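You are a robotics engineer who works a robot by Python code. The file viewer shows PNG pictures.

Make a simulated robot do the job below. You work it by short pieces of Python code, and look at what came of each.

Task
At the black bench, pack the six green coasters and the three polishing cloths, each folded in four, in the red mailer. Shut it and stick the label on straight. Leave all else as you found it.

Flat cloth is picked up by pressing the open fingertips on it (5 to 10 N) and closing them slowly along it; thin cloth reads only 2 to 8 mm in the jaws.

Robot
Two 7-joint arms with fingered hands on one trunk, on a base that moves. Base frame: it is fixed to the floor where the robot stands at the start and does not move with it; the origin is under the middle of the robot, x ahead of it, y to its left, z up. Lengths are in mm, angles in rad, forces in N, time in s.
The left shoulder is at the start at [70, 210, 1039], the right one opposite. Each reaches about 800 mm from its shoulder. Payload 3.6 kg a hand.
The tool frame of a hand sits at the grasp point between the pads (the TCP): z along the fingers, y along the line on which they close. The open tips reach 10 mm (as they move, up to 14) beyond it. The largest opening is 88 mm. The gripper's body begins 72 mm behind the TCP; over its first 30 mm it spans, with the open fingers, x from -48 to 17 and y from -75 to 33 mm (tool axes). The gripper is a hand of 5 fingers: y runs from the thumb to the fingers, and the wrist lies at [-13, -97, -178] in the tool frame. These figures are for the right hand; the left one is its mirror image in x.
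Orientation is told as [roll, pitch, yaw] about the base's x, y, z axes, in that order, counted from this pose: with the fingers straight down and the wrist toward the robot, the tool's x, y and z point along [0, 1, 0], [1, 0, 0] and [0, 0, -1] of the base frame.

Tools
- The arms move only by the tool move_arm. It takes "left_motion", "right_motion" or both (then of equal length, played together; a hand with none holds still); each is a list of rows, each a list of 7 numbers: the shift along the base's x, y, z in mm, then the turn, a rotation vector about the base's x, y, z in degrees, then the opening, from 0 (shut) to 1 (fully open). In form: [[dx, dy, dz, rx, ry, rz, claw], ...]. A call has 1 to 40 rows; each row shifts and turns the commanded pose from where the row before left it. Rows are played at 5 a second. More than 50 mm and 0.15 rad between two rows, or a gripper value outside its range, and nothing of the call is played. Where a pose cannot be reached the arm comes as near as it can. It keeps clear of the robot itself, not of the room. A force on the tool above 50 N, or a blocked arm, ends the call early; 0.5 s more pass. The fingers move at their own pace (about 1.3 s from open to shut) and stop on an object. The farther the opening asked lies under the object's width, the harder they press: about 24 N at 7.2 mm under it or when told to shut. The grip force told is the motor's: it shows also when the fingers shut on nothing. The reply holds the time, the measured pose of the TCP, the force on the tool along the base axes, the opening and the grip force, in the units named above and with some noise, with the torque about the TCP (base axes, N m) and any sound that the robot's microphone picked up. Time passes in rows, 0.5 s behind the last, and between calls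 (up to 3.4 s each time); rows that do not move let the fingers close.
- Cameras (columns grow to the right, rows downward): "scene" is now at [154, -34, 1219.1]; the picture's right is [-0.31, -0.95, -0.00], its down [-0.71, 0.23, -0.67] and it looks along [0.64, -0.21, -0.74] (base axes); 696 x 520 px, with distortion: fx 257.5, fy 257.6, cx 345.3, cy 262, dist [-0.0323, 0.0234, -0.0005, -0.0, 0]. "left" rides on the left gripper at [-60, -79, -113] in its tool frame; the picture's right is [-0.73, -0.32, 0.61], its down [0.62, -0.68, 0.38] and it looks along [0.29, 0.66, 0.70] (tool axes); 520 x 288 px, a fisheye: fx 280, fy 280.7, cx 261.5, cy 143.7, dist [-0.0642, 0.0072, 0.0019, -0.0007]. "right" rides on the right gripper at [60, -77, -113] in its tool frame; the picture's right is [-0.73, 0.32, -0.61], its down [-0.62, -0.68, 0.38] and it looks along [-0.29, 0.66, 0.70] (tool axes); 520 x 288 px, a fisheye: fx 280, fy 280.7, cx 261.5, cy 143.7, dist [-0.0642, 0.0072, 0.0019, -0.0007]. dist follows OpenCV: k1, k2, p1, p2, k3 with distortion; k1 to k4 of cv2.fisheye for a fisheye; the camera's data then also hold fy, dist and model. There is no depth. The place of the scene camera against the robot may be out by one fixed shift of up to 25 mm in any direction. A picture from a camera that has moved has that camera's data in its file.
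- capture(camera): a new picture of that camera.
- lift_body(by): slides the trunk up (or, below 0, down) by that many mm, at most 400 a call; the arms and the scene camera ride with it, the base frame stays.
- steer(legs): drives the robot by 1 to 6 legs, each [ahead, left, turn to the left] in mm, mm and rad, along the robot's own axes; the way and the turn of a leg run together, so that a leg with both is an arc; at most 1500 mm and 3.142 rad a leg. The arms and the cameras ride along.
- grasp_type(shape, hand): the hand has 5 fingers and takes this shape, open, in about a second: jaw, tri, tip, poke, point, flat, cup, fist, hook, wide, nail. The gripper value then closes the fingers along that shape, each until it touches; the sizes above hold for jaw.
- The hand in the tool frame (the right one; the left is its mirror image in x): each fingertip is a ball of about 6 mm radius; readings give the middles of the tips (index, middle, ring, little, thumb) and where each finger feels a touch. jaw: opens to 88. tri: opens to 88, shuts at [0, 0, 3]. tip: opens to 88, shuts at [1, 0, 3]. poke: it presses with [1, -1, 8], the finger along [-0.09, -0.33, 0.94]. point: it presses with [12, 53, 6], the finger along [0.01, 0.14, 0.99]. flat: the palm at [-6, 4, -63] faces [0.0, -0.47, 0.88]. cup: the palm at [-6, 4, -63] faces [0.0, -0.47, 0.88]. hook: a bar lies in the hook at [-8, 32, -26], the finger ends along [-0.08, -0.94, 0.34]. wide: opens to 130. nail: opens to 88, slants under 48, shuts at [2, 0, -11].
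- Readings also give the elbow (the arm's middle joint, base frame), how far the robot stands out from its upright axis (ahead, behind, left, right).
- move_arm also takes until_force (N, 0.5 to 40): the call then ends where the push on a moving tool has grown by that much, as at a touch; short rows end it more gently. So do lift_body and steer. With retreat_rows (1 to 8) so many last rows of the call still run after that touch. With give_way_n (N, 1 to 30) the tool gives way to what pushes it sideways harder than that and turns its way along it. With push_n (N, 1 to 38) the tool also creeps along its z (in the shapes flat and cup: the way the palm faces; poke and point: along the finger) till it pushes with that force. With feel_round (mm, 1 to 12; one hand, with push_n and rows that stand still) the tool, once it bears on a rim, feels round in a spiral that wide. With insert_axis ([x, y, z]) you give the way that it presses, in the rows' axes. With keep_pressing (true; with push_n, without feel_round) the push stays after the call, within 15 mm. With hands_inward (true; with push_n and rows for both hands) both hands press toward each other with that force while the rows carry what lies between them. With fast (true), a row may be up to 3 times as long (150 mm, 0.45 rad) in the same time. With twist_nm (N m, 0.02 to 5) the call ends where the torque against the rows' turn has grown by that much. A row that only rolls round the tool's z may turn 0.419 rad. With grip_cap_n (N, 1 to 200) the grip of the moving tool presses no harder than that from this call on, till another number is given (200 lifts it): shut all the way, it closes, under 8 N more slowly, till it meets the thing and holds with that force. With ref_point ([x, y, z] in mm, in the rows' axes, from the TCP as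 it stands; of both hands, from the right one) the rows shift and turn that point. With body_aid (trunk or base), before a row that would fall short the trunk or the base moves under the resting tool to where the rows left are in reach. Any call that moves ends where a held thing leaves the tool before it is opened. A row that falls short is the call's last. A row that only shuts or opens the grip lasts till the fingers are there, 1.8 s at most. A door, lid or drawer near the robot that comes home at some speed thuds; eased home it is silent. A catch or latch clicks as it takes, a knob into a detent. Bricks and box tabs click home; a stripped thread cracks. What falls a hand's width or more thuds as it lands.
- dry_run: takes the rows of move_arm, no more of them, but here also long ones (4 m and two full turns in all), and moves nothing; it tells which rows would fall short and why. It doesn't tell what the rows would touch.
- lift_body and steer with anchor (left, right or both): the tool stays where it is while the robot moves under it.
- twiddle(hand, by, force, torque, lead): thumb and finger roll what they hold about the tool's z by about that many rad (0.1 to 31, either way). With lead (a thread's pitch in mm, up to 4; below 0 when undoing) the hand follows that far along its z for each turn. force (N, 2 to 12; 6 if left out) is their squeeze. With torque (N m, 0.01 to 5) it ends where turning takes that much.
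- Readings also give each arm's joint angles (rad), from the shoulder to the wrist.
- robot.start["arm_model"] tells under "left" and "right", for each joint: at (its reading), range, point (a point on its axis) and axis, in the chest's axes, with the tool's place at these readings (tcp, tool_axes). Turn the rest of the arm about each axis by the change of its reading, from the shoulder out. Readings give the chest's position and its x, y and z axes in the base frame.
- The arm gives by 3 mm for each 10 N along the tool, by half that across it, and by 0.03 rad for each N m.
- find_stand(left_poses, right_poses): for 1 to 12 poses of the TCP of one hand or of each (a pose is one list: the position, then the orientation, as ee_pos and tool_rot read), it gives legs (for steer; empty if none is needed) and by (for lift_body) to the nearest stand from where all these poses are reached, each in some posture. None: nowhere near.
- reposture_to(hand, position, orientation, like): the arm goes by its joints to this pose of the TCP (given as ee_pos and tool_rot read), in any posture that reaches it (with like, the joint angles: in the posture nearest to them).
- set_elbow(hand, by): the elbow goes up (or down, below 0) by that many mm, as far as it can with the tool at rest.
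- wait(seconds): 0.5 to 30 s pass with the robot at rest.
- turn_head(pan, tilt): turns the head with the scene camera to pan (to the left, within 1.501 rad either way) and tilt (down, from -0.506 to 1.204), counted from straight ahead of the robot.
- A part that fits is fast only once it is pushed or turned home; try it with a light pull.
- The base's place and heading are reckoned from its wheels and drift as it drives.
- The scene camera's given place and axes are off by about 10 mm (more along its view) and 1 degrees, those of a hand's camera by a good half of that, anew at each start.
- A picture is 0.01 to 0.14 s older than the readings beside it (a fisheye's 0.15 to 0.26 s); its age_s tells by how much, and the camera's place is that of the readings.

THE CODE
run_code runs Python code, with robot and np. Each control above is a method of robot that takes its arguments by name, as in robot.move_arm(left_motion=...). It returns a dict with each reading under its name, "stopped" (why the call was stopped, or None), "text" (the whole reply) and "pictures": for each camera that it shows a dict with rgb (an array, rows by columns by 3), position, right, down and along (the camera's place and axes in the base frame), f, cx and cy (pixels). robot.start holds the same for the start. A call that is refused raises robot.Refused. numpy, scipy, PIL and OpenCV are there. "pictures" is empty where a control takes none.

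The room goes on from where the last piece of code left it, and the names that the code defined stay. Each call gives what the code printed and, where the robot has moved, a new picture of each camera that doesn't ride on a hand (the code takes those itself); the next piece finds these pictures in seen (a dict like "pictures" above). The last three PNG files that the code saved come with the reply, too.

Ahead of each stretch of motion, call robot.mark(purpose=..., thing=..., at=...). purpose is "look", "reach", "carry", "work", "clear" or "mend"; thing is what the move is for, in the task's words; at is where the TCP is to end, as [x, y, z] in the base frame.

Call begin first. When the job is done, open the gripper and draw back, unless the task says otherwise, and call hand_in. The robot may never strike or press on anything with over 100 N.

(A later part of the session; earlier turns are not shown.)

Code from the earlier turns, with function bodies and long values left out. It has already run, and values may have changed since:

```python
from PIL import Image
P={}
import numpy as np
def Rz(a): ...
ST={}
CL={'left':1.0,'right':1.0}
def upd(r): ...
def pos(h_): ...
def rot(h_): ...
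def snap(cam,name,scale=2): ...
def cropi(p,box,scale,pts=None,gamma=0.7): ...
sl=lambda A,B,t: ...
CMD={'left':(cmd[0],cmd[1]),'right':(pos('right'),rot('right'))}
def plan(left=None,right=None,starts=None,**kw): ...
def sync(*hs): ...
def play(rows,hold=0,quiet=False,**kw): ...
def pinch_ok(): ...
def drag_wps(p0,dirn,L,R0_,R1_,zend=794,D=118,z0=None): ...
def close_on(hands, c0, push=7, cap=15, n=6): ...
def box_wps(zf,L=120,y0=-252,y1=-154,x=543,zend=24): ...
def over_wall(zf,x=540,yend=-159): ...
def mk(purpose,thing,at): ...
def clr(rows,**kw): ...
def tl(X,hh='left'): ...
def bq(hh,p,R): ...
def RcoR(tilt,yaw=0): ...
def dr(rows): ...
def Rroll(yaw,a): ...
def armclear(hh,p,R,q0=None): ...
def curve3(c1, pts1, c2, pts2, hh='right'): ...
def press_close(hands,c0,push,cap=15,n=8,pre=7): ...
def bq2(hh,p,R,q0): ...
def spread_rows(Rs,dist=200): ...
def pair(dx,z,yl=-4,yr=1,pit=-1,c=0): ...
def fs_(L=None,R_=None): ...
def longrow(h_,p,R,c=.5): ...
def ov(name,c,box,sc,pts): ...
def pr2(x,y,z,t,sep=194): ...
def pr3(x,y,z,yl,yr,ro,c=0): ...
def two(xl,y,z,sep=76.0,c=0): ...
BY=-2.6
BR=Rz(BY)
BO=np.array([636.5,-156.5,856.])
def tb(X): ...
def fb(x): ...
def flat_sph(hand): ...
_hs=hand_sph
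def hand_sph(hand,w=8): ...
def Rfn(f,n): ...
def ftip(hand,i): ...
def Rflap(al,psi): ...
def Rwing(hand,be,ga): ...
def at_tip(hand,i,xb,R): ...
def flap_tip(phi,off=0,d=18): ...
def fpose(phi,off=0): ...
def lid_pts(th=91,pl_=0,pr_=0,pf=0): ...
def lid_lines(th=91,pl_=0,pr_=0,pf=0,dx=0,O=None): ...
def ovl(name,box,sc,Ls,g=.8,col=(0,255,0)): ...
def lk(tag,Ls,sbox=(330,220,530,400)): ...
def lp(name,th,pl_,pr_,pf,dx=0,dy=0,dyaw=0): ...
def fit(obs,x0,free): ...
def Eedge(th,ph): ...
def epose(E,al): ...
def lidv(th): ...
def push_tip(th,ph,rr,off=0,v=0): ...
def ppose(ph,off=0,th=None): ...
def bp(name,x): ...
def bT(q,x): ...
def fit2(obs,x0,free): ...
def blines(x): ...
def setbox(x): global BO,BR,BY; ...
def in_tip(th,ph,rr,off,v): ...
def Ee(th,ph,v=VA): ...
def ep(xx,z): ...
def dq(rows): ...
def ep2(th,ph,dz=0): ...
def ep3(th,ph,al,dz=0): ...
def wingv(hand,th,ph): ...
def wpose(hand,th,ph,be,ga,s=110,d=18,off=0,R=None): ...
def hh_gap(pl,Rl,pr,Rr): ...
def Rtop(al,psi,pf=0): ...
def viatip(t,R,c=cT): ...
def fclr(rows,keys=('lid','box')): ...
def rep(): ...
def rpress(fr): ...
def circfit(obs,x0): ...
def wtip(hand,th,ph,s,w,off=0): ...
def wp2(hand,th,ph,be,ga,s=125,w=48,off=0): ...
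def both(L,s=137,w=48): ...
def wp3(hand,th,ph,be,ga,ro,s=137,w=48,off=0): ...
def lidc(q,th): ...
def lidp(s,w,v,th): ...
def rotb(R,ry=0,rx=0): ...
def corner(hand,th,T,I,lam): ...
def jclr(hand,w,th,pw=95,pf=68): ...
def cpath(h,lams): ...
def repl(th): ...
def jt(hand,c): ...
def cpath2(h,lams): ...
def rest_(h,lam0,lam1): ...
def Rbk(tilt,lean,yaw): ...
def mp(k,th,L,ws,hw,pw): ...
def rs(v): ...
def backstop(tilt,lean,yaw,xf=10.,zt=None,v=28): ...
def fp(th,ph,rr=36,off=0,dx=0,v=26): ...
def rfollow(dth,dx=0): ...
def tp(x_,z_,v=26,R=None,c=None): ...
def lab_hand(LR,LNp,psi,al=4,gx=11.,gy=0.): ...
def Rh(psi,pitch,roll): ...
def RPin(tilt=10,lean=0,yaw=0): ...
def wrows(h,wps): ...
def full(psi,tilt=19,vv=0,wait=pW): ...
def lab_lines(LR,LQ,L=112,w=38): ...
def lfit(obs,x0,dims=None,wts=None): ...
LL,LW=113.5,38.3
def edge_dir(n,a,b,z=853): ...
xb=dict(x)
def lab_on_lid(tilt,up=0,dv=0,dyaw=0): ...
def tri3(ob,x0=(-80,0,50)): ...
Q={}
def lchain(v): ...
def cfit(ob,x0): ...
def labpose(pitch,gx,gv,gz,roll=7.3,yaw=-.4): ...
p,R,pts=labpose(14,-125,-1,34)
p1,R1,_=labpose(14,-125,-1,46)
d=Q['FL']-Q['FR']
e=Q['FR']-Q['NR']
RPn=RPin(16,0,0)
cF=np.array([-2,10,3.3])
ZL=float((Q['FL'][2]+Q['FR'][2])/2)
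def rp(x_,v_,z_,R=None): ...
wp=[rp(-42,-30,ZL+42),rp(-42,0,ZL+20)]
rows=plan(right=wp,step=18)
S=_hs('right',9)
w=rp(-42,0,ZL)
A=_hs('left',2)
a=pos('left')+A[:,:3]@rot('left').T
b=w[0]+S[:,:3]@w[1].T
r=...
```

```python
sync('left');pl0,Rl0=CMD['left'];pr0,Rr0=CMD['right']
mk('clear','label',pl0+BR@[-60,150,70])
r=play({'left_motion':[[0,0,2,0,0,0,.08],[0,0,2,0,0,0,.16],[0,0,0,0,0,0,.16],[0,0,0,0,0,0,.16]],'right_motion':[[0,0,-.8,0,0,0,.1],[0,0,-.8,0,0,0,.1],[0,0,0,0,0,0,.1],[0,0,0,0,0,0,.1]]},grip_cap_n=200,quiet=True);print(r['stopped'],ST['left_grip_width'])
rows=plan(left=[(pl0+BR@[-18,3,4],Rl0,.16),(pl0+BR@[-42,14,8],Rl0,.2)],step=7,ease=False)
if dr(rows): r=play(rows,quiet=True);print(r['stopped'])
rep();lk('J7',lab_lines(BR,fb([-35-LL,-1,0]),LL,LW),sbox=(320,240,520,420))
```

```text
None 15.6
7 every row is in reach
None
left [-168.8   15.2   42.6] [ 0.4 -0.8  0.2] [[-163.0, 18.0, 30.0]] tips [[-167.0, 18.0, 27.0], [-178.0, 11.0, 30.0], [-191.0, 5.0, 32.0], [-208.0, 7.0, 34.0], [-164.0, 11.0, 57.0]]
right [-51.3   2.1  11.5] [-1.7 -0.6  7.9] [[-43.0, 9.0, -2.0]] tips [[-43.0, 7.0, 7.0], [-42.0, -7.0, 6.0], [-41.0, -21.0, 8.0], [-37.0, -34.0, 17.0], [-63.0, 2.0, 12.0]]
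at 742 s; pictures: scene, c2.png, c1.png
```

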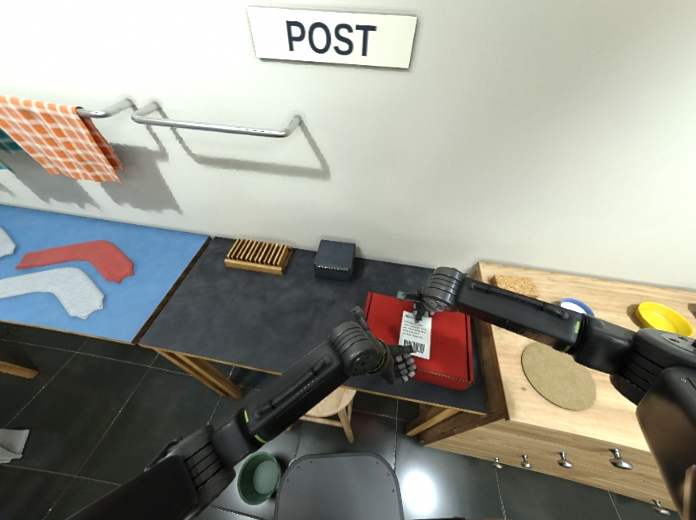

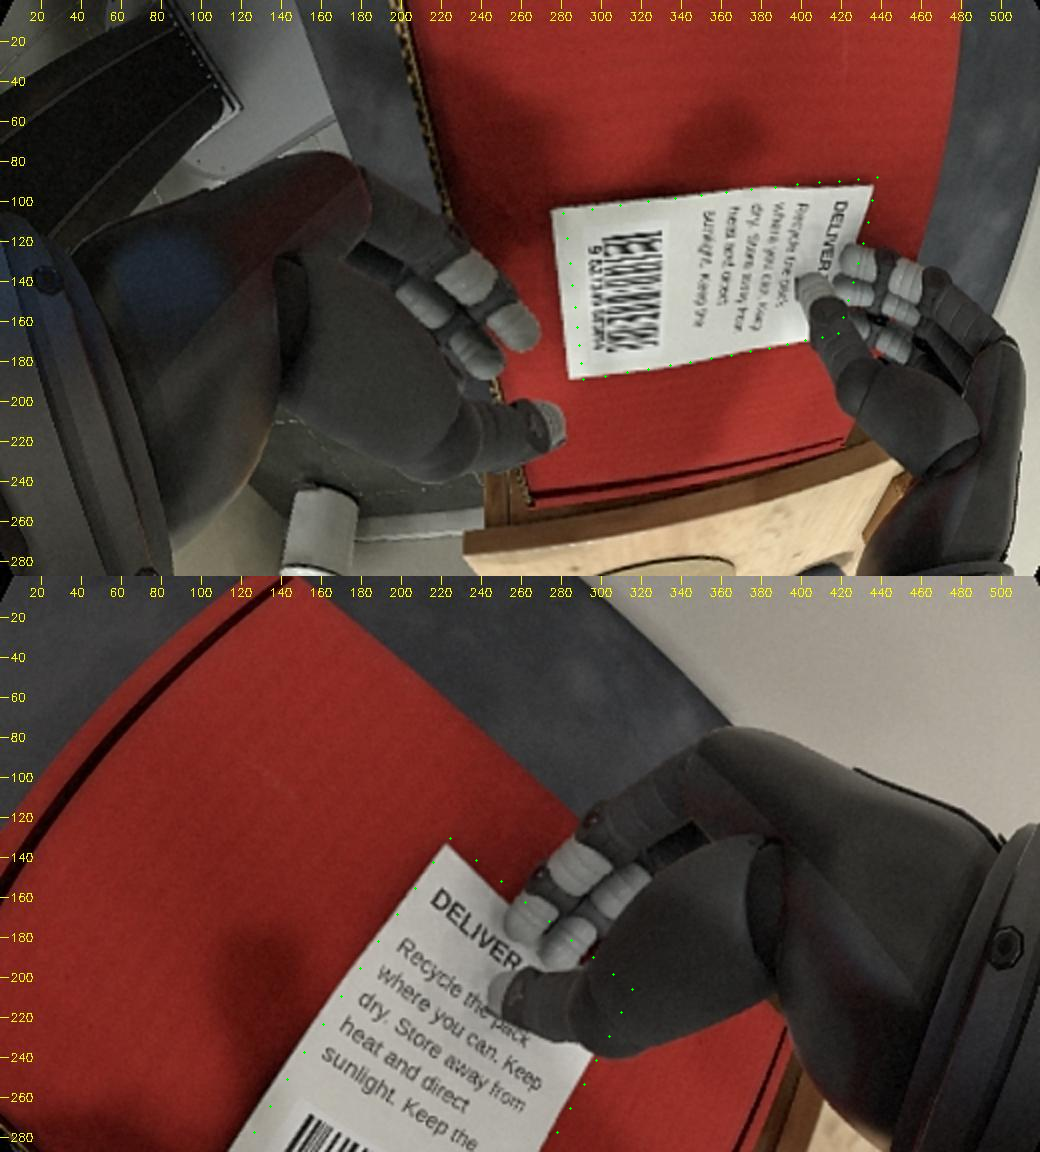

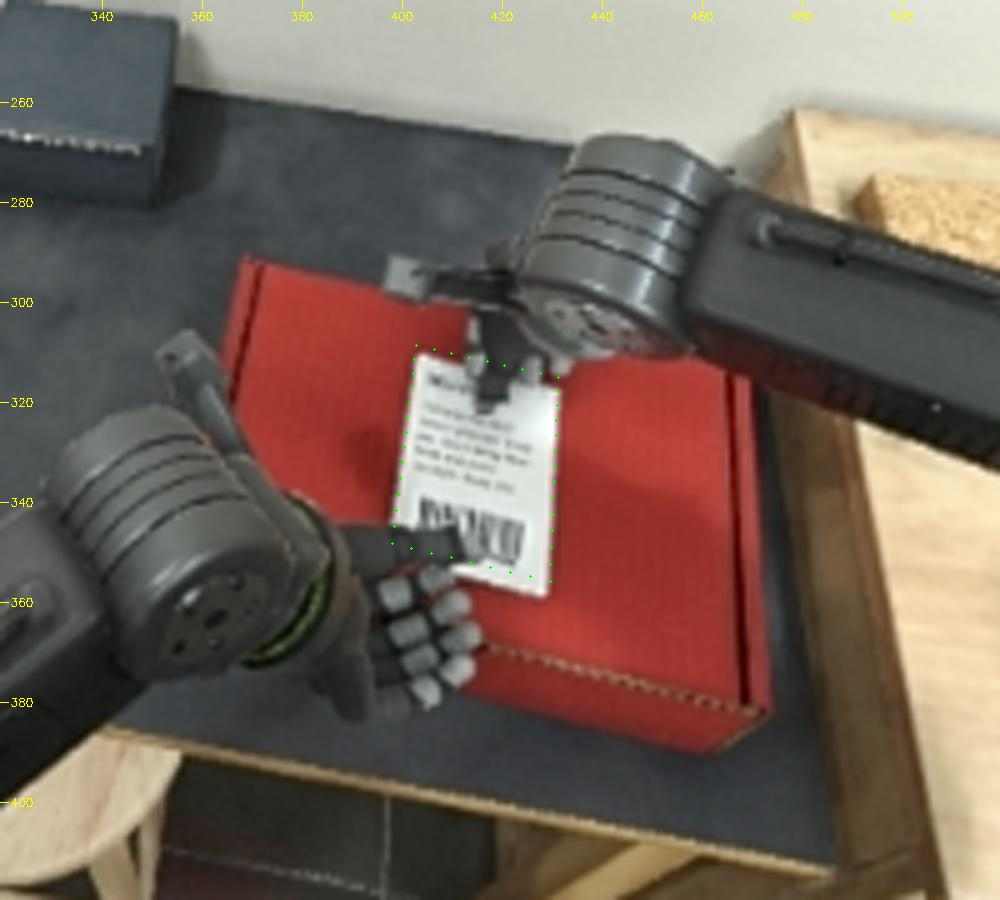

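```python
pl1,Rl1=CMD['left']
RD=RPin(-1,1,0);cD=.30;mD=np.array([-2,6+43.5*cD,2.7])
def rd(x_,v_,z_): return (fb([x_,v_,z_+6.2])-RD@mD,RD,cD)
wl=[(pl1+BR@[-8,55,28],Rl1,.5),(np.array([490,40,950.]),Rz(12)@Rl1,.85),(np.array([500,110,965.]),Rz(22)@Rl1,1)]
wr=[(CMD['right'][0]+BR@[-2,0,14],CMD['right'][1],.12),(rd(-75,0,16)[0],sl(CMD['right'][1],RD,.6),.24),rd(-94,0,9)]
rows=plan(left=wl,right=wr,step=22);clr(rows)
if dr(rows):
    mk('reach','label',rd(-94,0,0)[0])
    r=play(rows,quiet=True);print(r['stopped'])
rep();lk('J8',lab_lines(BR,fb([-37-LL,-1,-1]),LL,LW),sbox=(320,240,520,420))
```

```text
near ('right', 'lid') -0 mm at row 1 [601.0, -170.0, 863.0]
   near ('left', 'lid') 10 mm at row 1 [465.0, -100.0, 874.0]
   near ('left', 'box') 11 mm at row 1 [465.0, -100.0, 874.0]
   near ('right', 'box') 23 mm at row 1 [631.0, -174.0, 883.0]
{'l:box': (11, 1), 'l:lid': (10, 1), 'r:box': (23, 1), 'r:lid': (0, 1)}
14 every row is in reach
None
left [-174.9  259.7  108.8] [ 0.  -1.  -0.6] [[-171.0, 264.0, 96.0]] tips [[-184.0, 264.0, 61.0], [-193.0, 252.0, 61.0], [-202.0, 243.0, 64.0], [-222.0, 241.0, 73.0], [-160.0, 257.0, 156.0]]
right [-113.5    1.4   16.5] [-0.3 -0.1 -0.8] [[-102.0, 8.0, 6.0]] tips [[-94.0, 7.0, 14.0], [-95.0, -8.0, 13.0], [-95.0, -22.0, 16.0], [-92.0, -36.0, 27.0], [-133.0, 1.0, 14.0]]
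at 748 s; pictures: scene, c2.png, c1.png
```

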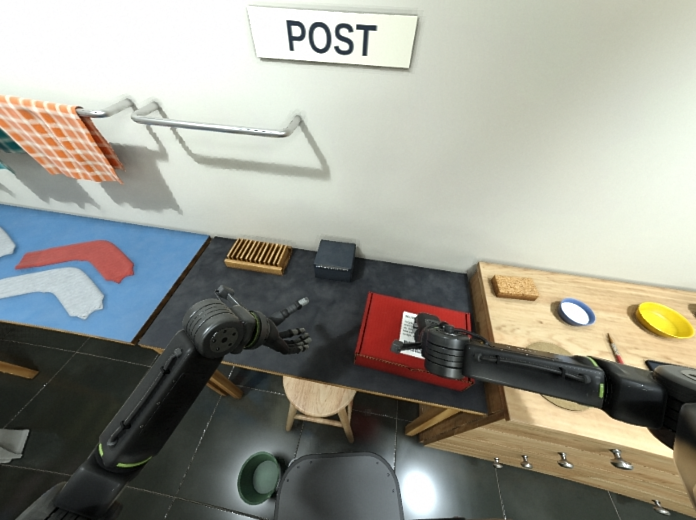

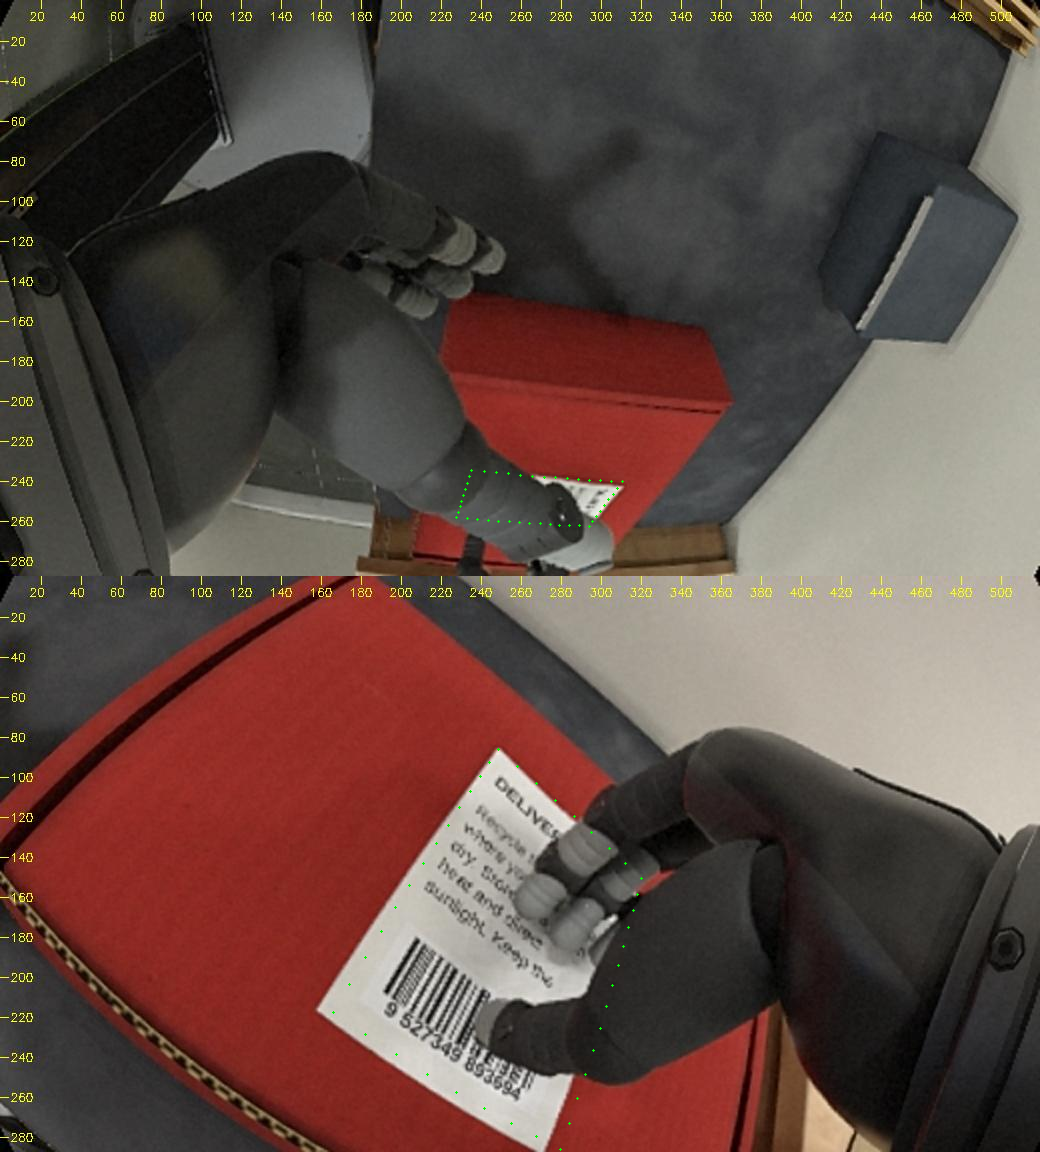

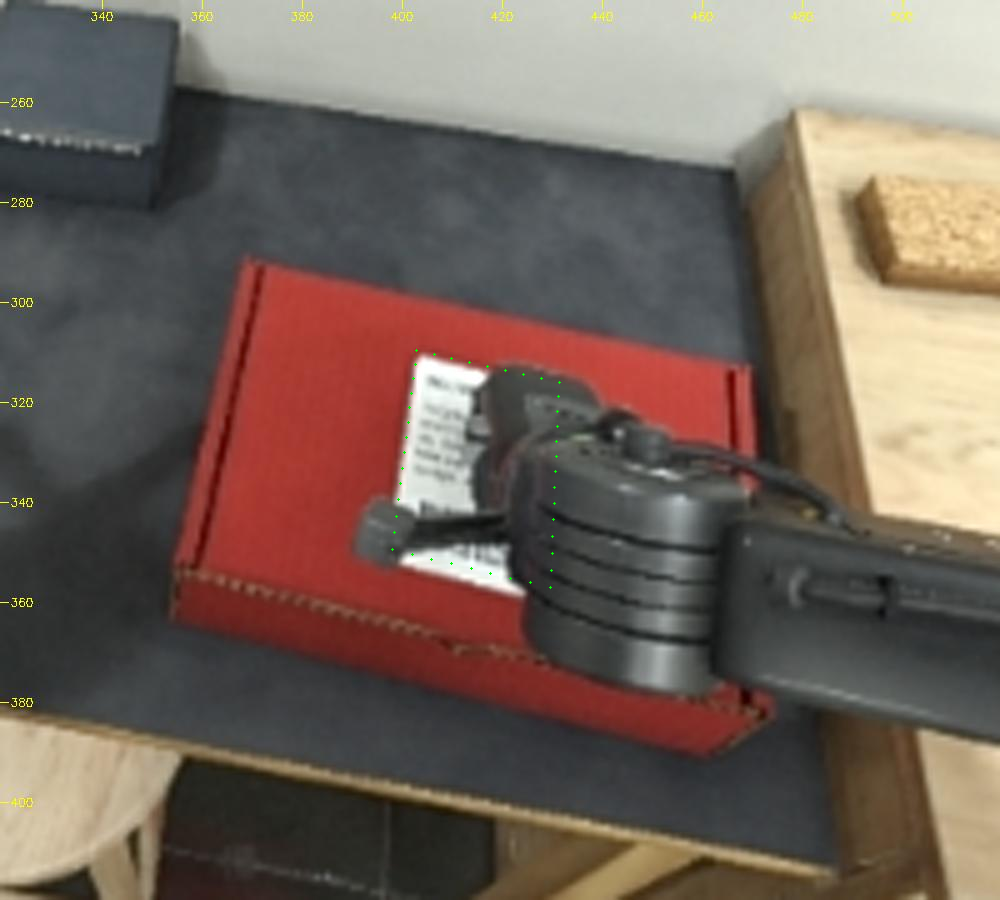

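```python
mk('work','label',rd(-94,0,-3)[0])
r=play(plan(right=[rd(-94,0,-14)],step=3,ease=False),until_force=15,quiet=True);print(r['stopped']);rep()
r=play({'right_motion':[[0,0,0,0,0,0,cD]]*6},push_n=16,quiet=True);print(r['stopped'])
rep();lk('J9',lab_lines(BR,fb([-38-LL,-.5,-2]),LL,LW),sbox=(320,240,520,420))
```

```text
stopped in row 7 (right hand): the force on the tool changed by as much as was asked; the commanded pose now lies on the row's line, as far along as the tool got
left [-174.6  260.4  109.2] [-0.7 -1.  -0.2] [[-170.0, 265.0, 97.0]] tips [[-184.0, 265.0, 61.0], [-193.0, 253.0, 62.0], [-202.0, 244.0, 64.0], [-222.0, 242.0, 73.0], [-159.0, 258.0, 156.0]]
right [-113.     1.9    7.4] [-1.   0.2  2.6] [[-96.0, -8.0, -3.0], [-136.0, 5.0, -2.0]] tips [[-94.0, 7.0, 5.0], [-95.0, -7.0, 4.0], [-94.0, -22.0, 7.0], [-92.0, -36.0, 18.0], [-132.0, 2.0, 5.0]]
None
left [-176.1  260.5  109.6] [ 0.  -1.  -0.2] [[-172.0, 265.0, 97.0]] tips [[-185.0, 265.0, 61.0], [-194.0, 253.0, 62.0], [-203.0, 244.0, 65.0], [-223.0, 242.0, 74.0], [-161.0, 258.0, 157.0]]
right [-113.     2.1    7.5] [-0.5 -1.3 16.6] [[-93.0, 9.0, -2.0], [-96.0, -9.0, -2.0], [-136.0, 6.0, -3.0]] tips [[-96.0, 7.0, 4.0], [-95.0, -7.0, 4.0], [-94.0, -21.0, 7.0], [-92.0, -36.0, 18.0], [-132.0, 2.0, 4.0]]
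at 754 s; pictures: scene, c2.png, c1.png
```

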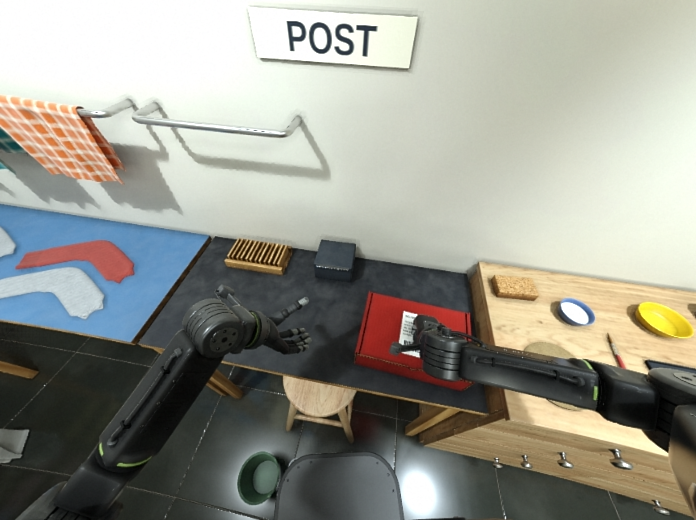

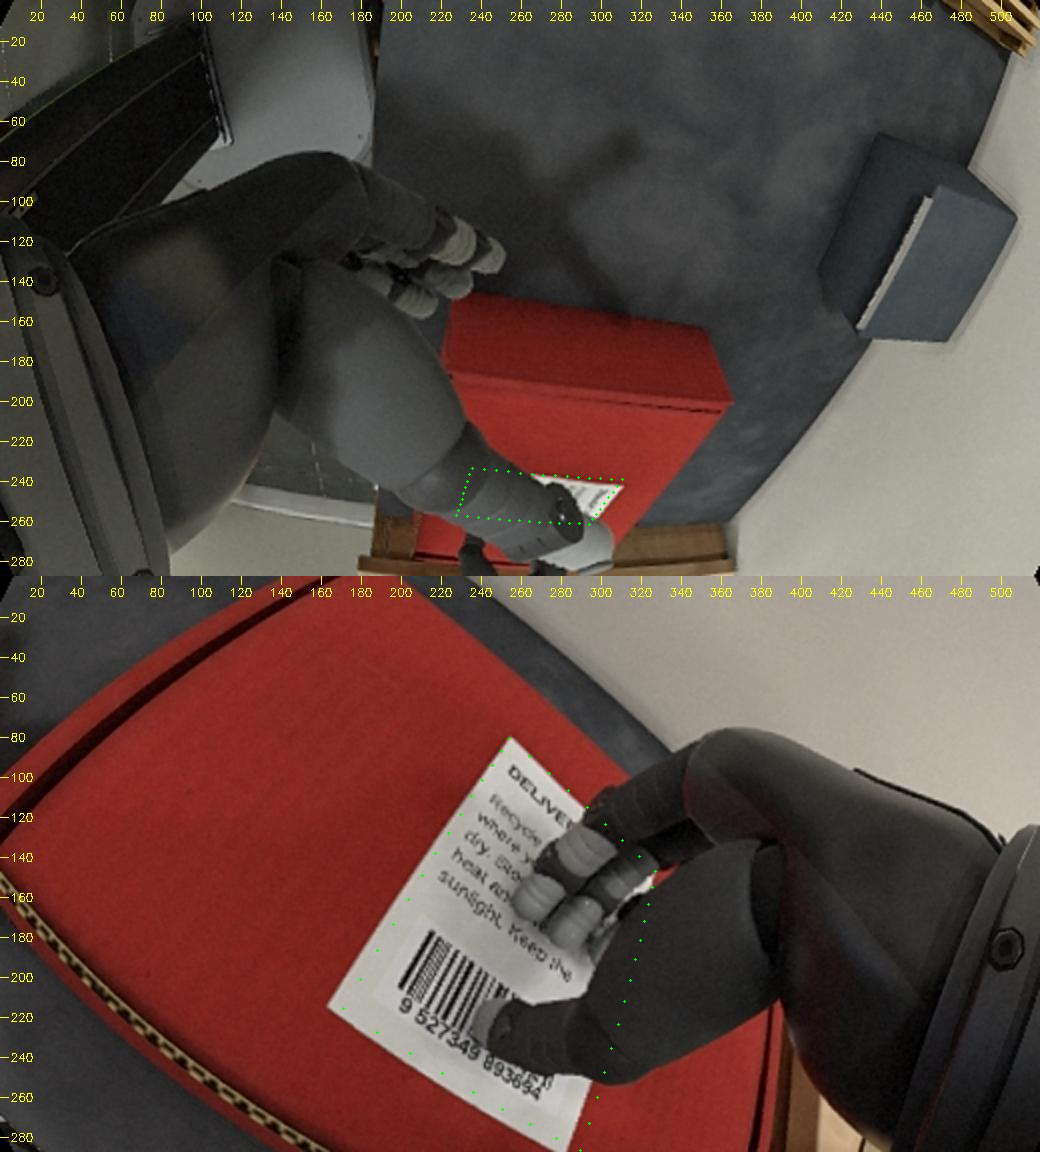

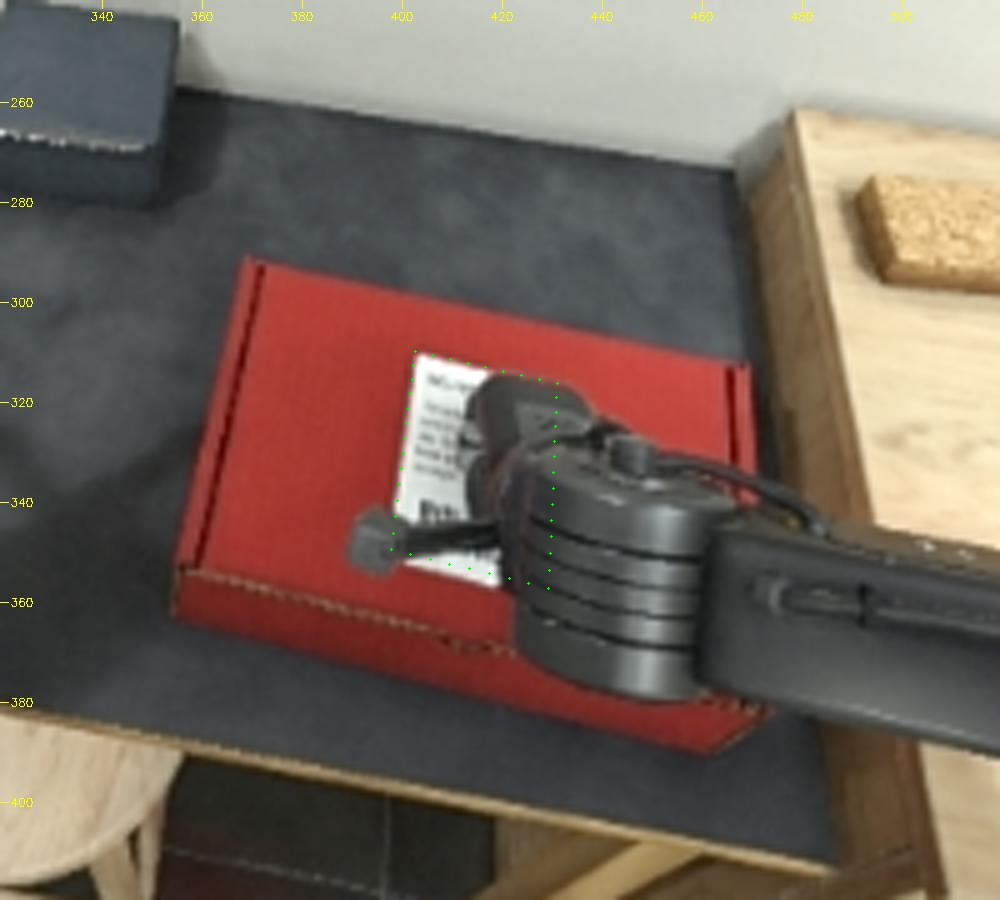

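```python
sync('right');c9=.9;m9=np.array([0,6+43.5*c9,2.5])
def r9(v_,z_,c=c9): return (fb([-49.5,v_,z_+6.2])-RD@m9,RD,c)
for vv in(25,-23):
    mk('work','label',r9(vv,-3)[0])
    p_now=CMD['right'][0];up=(p_now+[0,0,14],RD,CL['right'] if vv<0 else .4)
    mid=((p_now+r9(vv,0)[0])/2+[0,0,16],RD,c9 if vv<0 else .75)
    r=play(plan(right=[up,mid,r9(vv,5)],step=12,cstep=.15),quiet=True)
    if r['stopped']: print(r['stopped']);break
    r=play(plan(right=[r9(vv,-13)],step=4,ease=False),until_force=15,quiet=True);print(r['stopped'][:60] if r['stopped'] else None)
    print(ST['right_force'],[tb(pos('right')+rot('right')@np.array(t)).round(0).tolist() for t in ST['right_touch'] if t])
lk('K1',lab_lines(BR,fb([-38-LL,-.5,-2]),LL,LW),sbox=(320,240,520,420))
```

```text
right is off its command by [-1.14  0.02 -4.31]
stopped in row 4 (right hand): the force on the tool changed
[-2.5, -0.1, 7.0] [[-47.0, 15.0, -1.0]]
   right is off its command by [-1.87 -0.28 -3.11]
stopped in row 5 (right hand): the force on the tool changed
[-1.1, -0.1, 4.8] [[-49.0, -34.0, -1.0]]
at 764 s; pictures: scene, c2.png, c1.png
```

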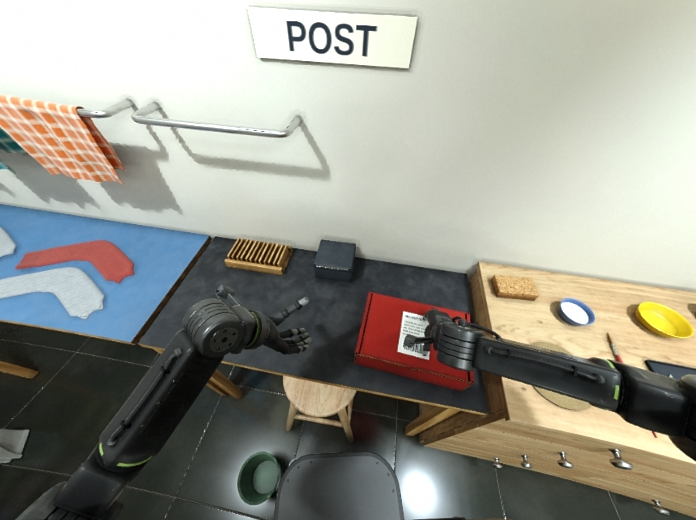

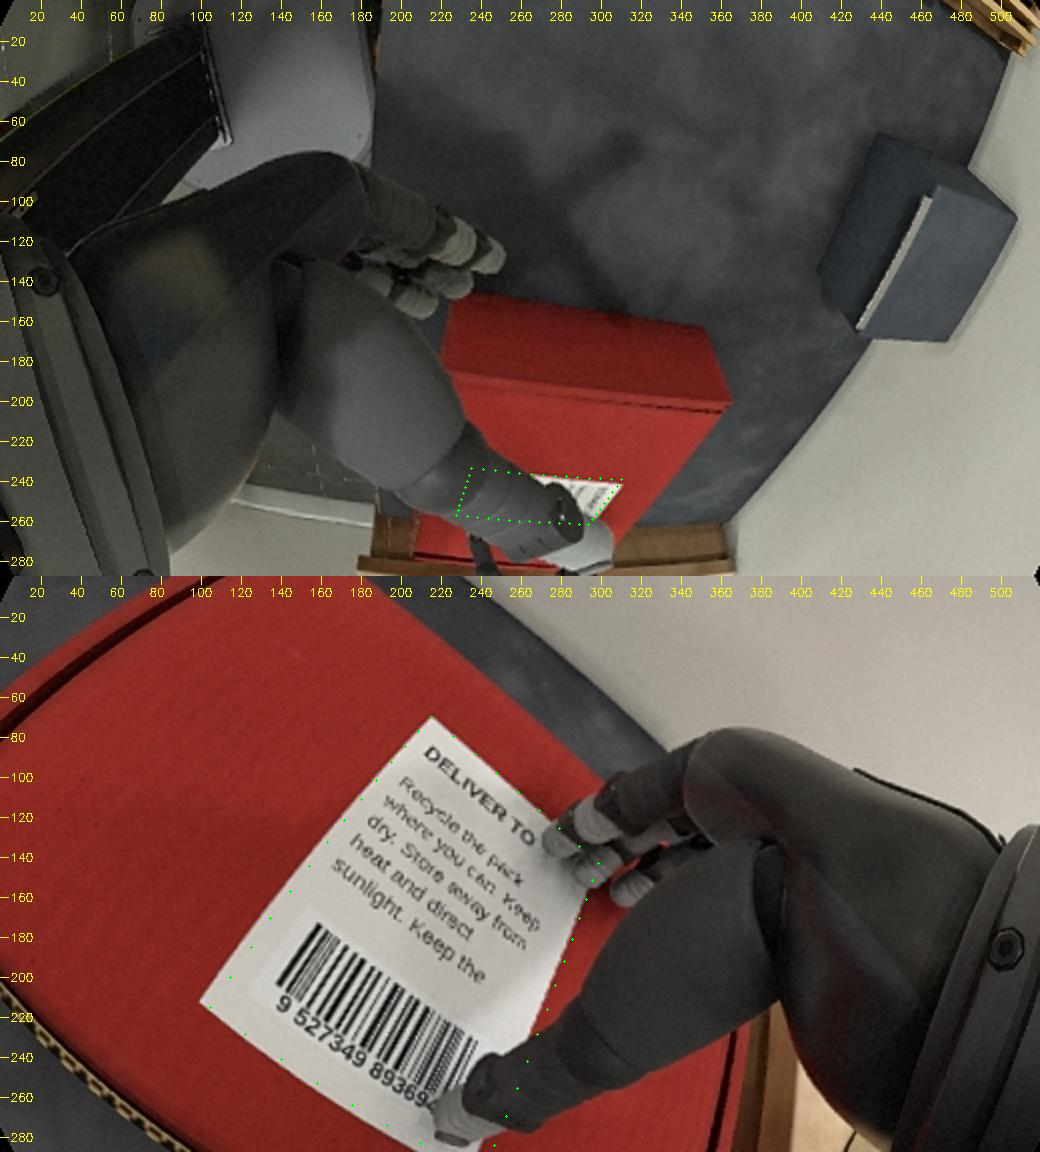

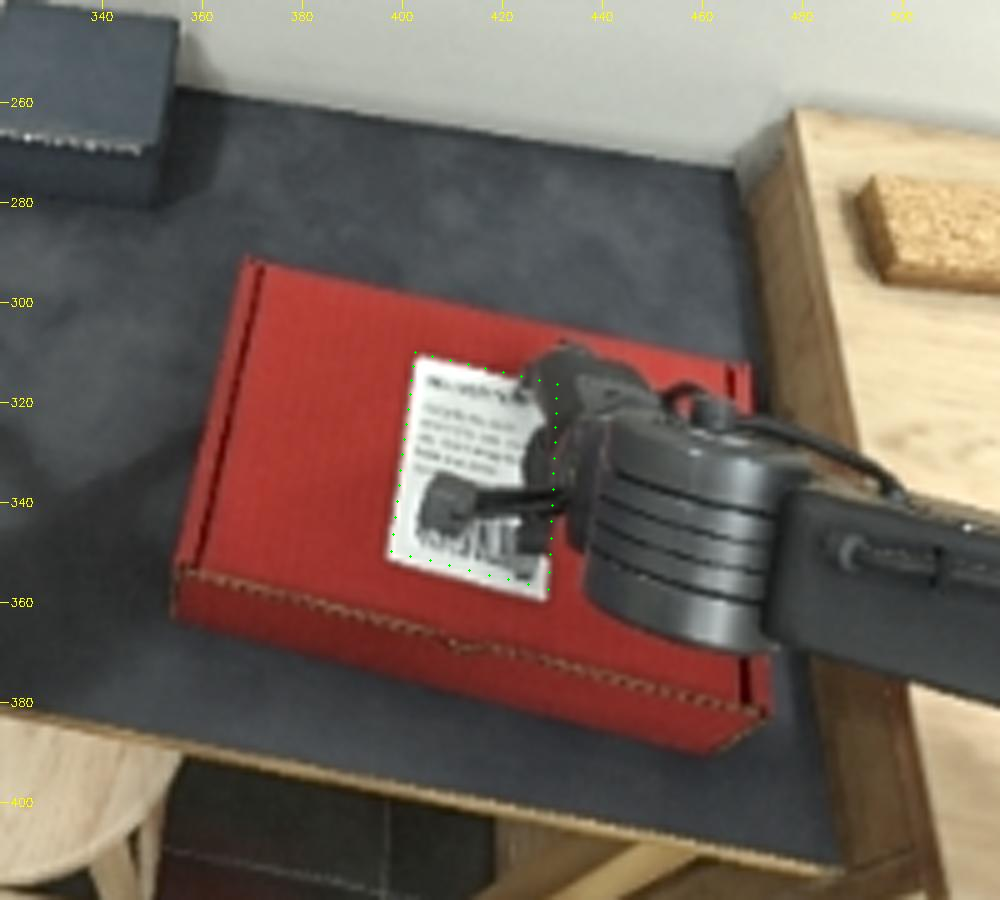

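```python
sync('right');pc,Rc=CMD['right'];piv=pc+Rc@m9;R2_=rotb(Rc,-3.2)
mk('work','label',pc)
r=play(plan(right=[(piv-R2_@m9,R2_,c9)],step=2,rstep=1.2),quiet=True)
r=play({'right_motion':[[0,0,0,0,0,0,c9]]*5},push_n=15,quiet=True)
print(ST['right_force'],[tb(pos('right')+rot('right')@np.array(t)).round(0).tolist() for t in ST['right_touch'] if t])
sync('right');pc,Rc=CMD['right']
pE=np.array([500,-400,1000.]);RE=rotb(Rc,-8,18)
rows=plan(right=[(pc+[0,-4,40],Rc,1),(pc+[-20,-110,105],sl(Rc,RE,.5),1),(pE,RE,1)],step=26);clr(rows)
if dr(rows):
    mk('clear','red mailer',pE)
    r=play(rows,hold=1)
lk('K2',lab_lines(BR,fb([-38-LL,-.5,-2]),LL,LW),sbox=(320,240,520,420))
```

```text
[-0.6, -0.4, 13.4] [[-48.0, -33.0, -0.0], [-144.0, -23.0, -3.0]]
   near ('right', 'lid') 1 mm at row 1 [500.0, -176.0, 866.0]
{'r:box': (32, 1), 'r:lid': (1, 1)}
13 every row is in reach
   right is off its command by [ 0.5 -0.3 -6.3]
t 772.4 stopped: None
  right [500.5, -400.3, 993.7] [0.335, -0.173, -0.173] F [-1.0, 0.9, -1.2] w 87.6 gf 0.0 q [0.8, 2.0, -1.62, 2.24, -0.46, -0.27, 2.43] elb [176.0, -524.0, 1349.0]
  ! right joints allow a turn about the tool's z of: [3.316, -2.269]
at 774 s; pictures: scene, c2.png, c1.png
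```

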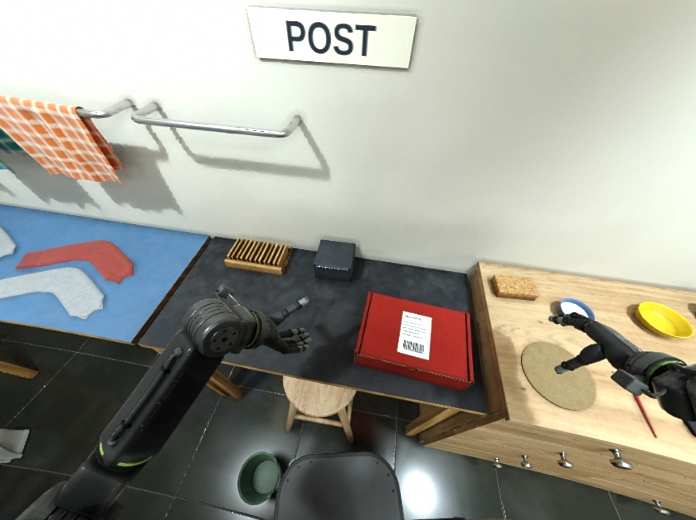

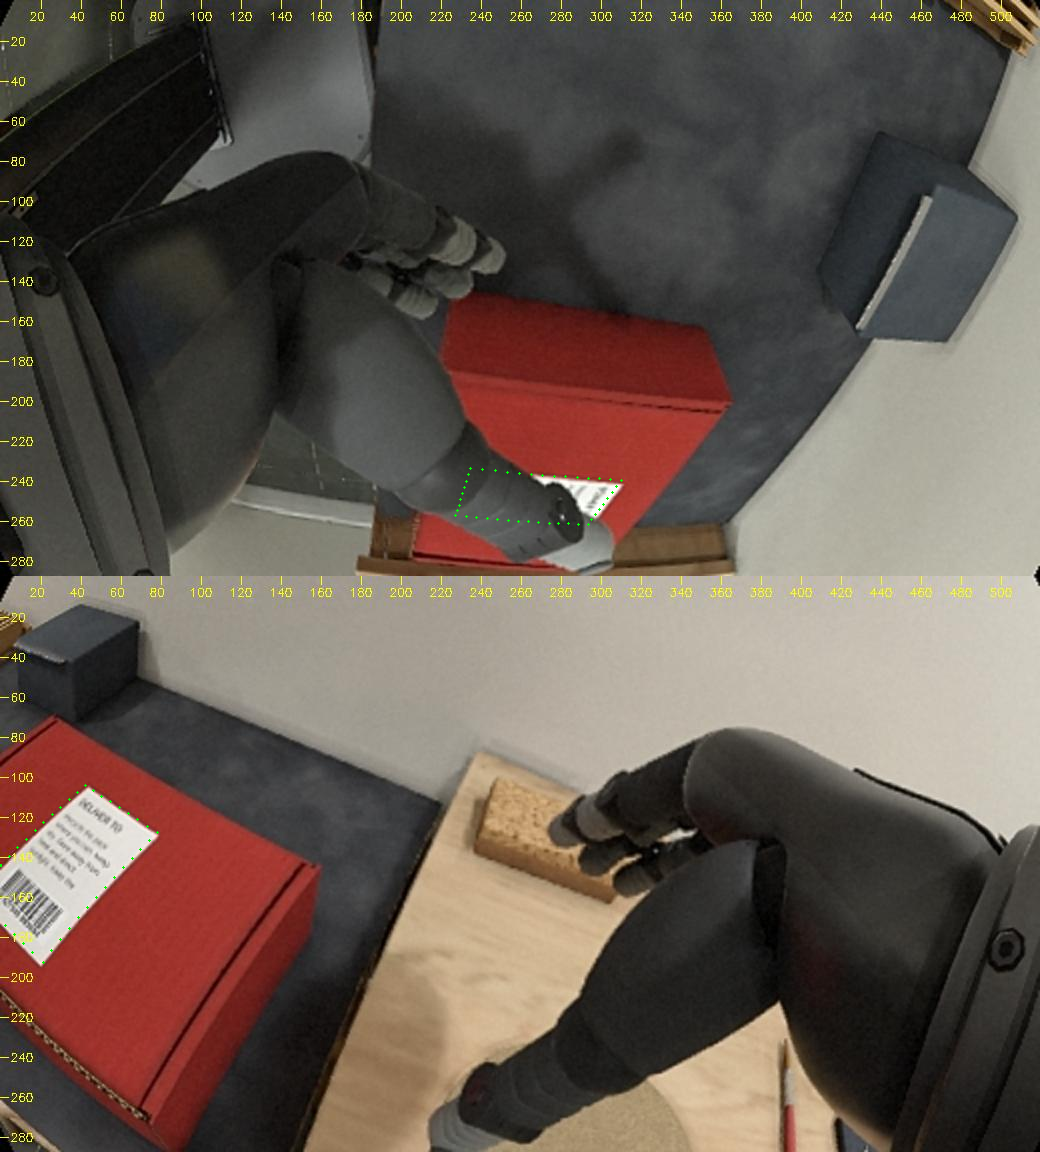

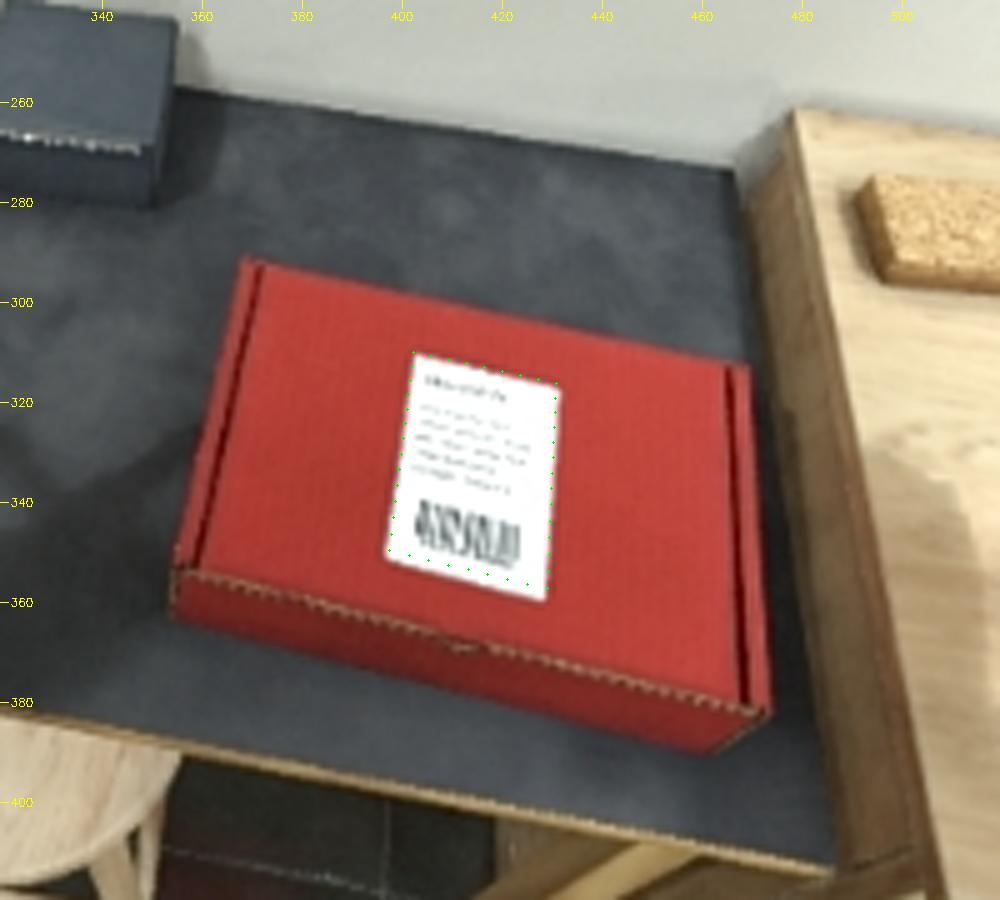

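```python
r=upd(robot.wait(seconds=8))
snap('scene','sK3',0);snap('right','rK3',0)
z=854
print('label: far',edge_dir('sK3',(402.4,310.4),(431.7,316.5),z)[0],'near',edge_dir('sK3',(396.5,351.2),(428.7,359.8),z)[0],'left',edge_dir('sK3',(402.4,310.4),(396.5,351.2),z)[0],'right',edge_dir('sK3',(431.7,316.5),(428.7,359.8),z)[0])
print('box: rear',edge_dir('sK3',(373,292.6),(464,312),z)[0],'front',edge_dir('sK3',(359,354.8),(468,382),z)[0],'left',edge_dir('sK3',(371.7,293.5),(358.6,353.5),z)[0],'right',edge_dir('sK3',(465.7,313),(468.7,381),z)[0])
print('right cam label',edge_dir('rK3',(43,104.5),(79,128),z)[0],edge_dir('rK3',(79,128),(20.5,194.5),z)[0],'box',edge_dir('rK3',(29,72),(150,143.5),z)[0],edge_dir('rK3',(152,146),(71,268),z)[0])
Image.fromarray(np.hstack([cropi('rK2',(0,60,180,288),3,None,.7),cropi('rK3',(0,60,180,288),3,None,.7)])).save('c2.png')
a=np.array(Image.fromarray(np.array(robot.start['pictures']['scene']['rgb'])));Image.fromarray(np.hstack([a,P['sK3']['rgb']])).save('c1.png')
print('box moved from start by',(BO-[636.5,-156.5,856]).round(0),round(BY+2.6,1))
```

```text
label: far -5.6 near -7.9 left -7.4 right -7.8
box: rear -6.3 front -6.5 left -6.4 right -6.9
right cam label -6.3 -6.2 box -6.9 -6.4
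box moved from start by [  8. -12.   0.] -3.8
at 786 s; pictures: scene, c2.png, c1.png
```

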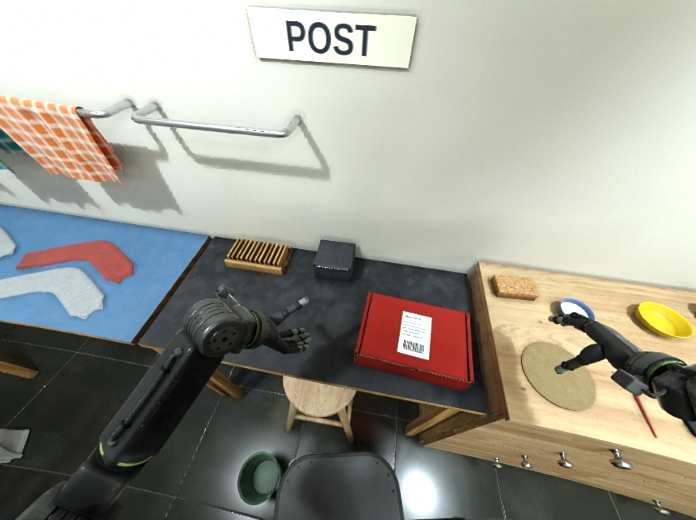

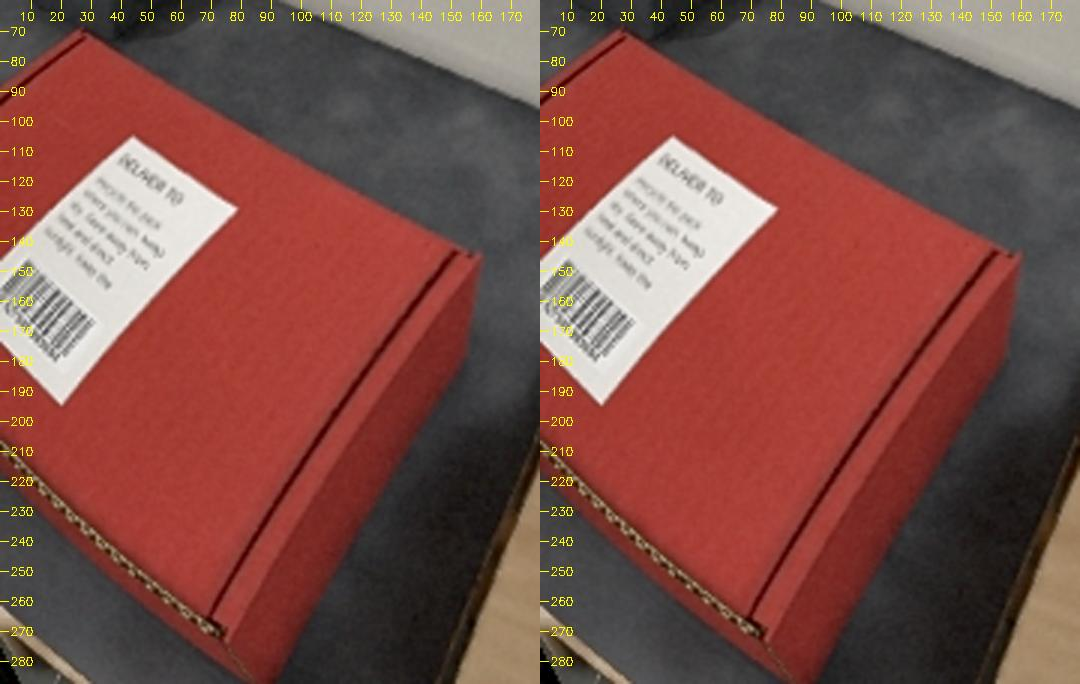

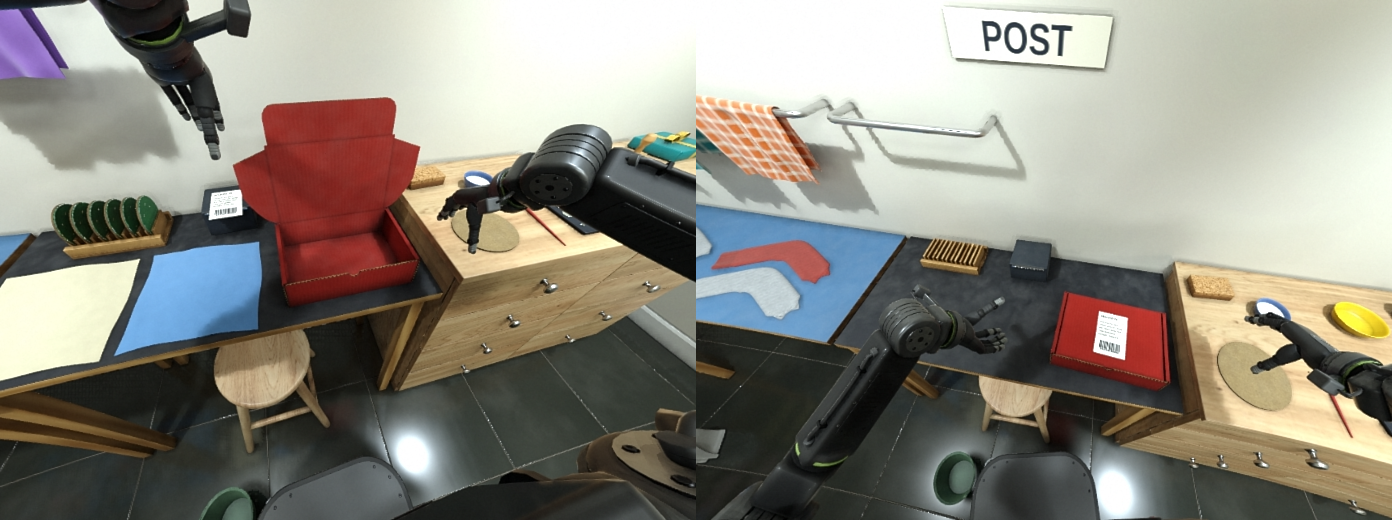

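Request:
hand_in()

```text
Handed in.
```

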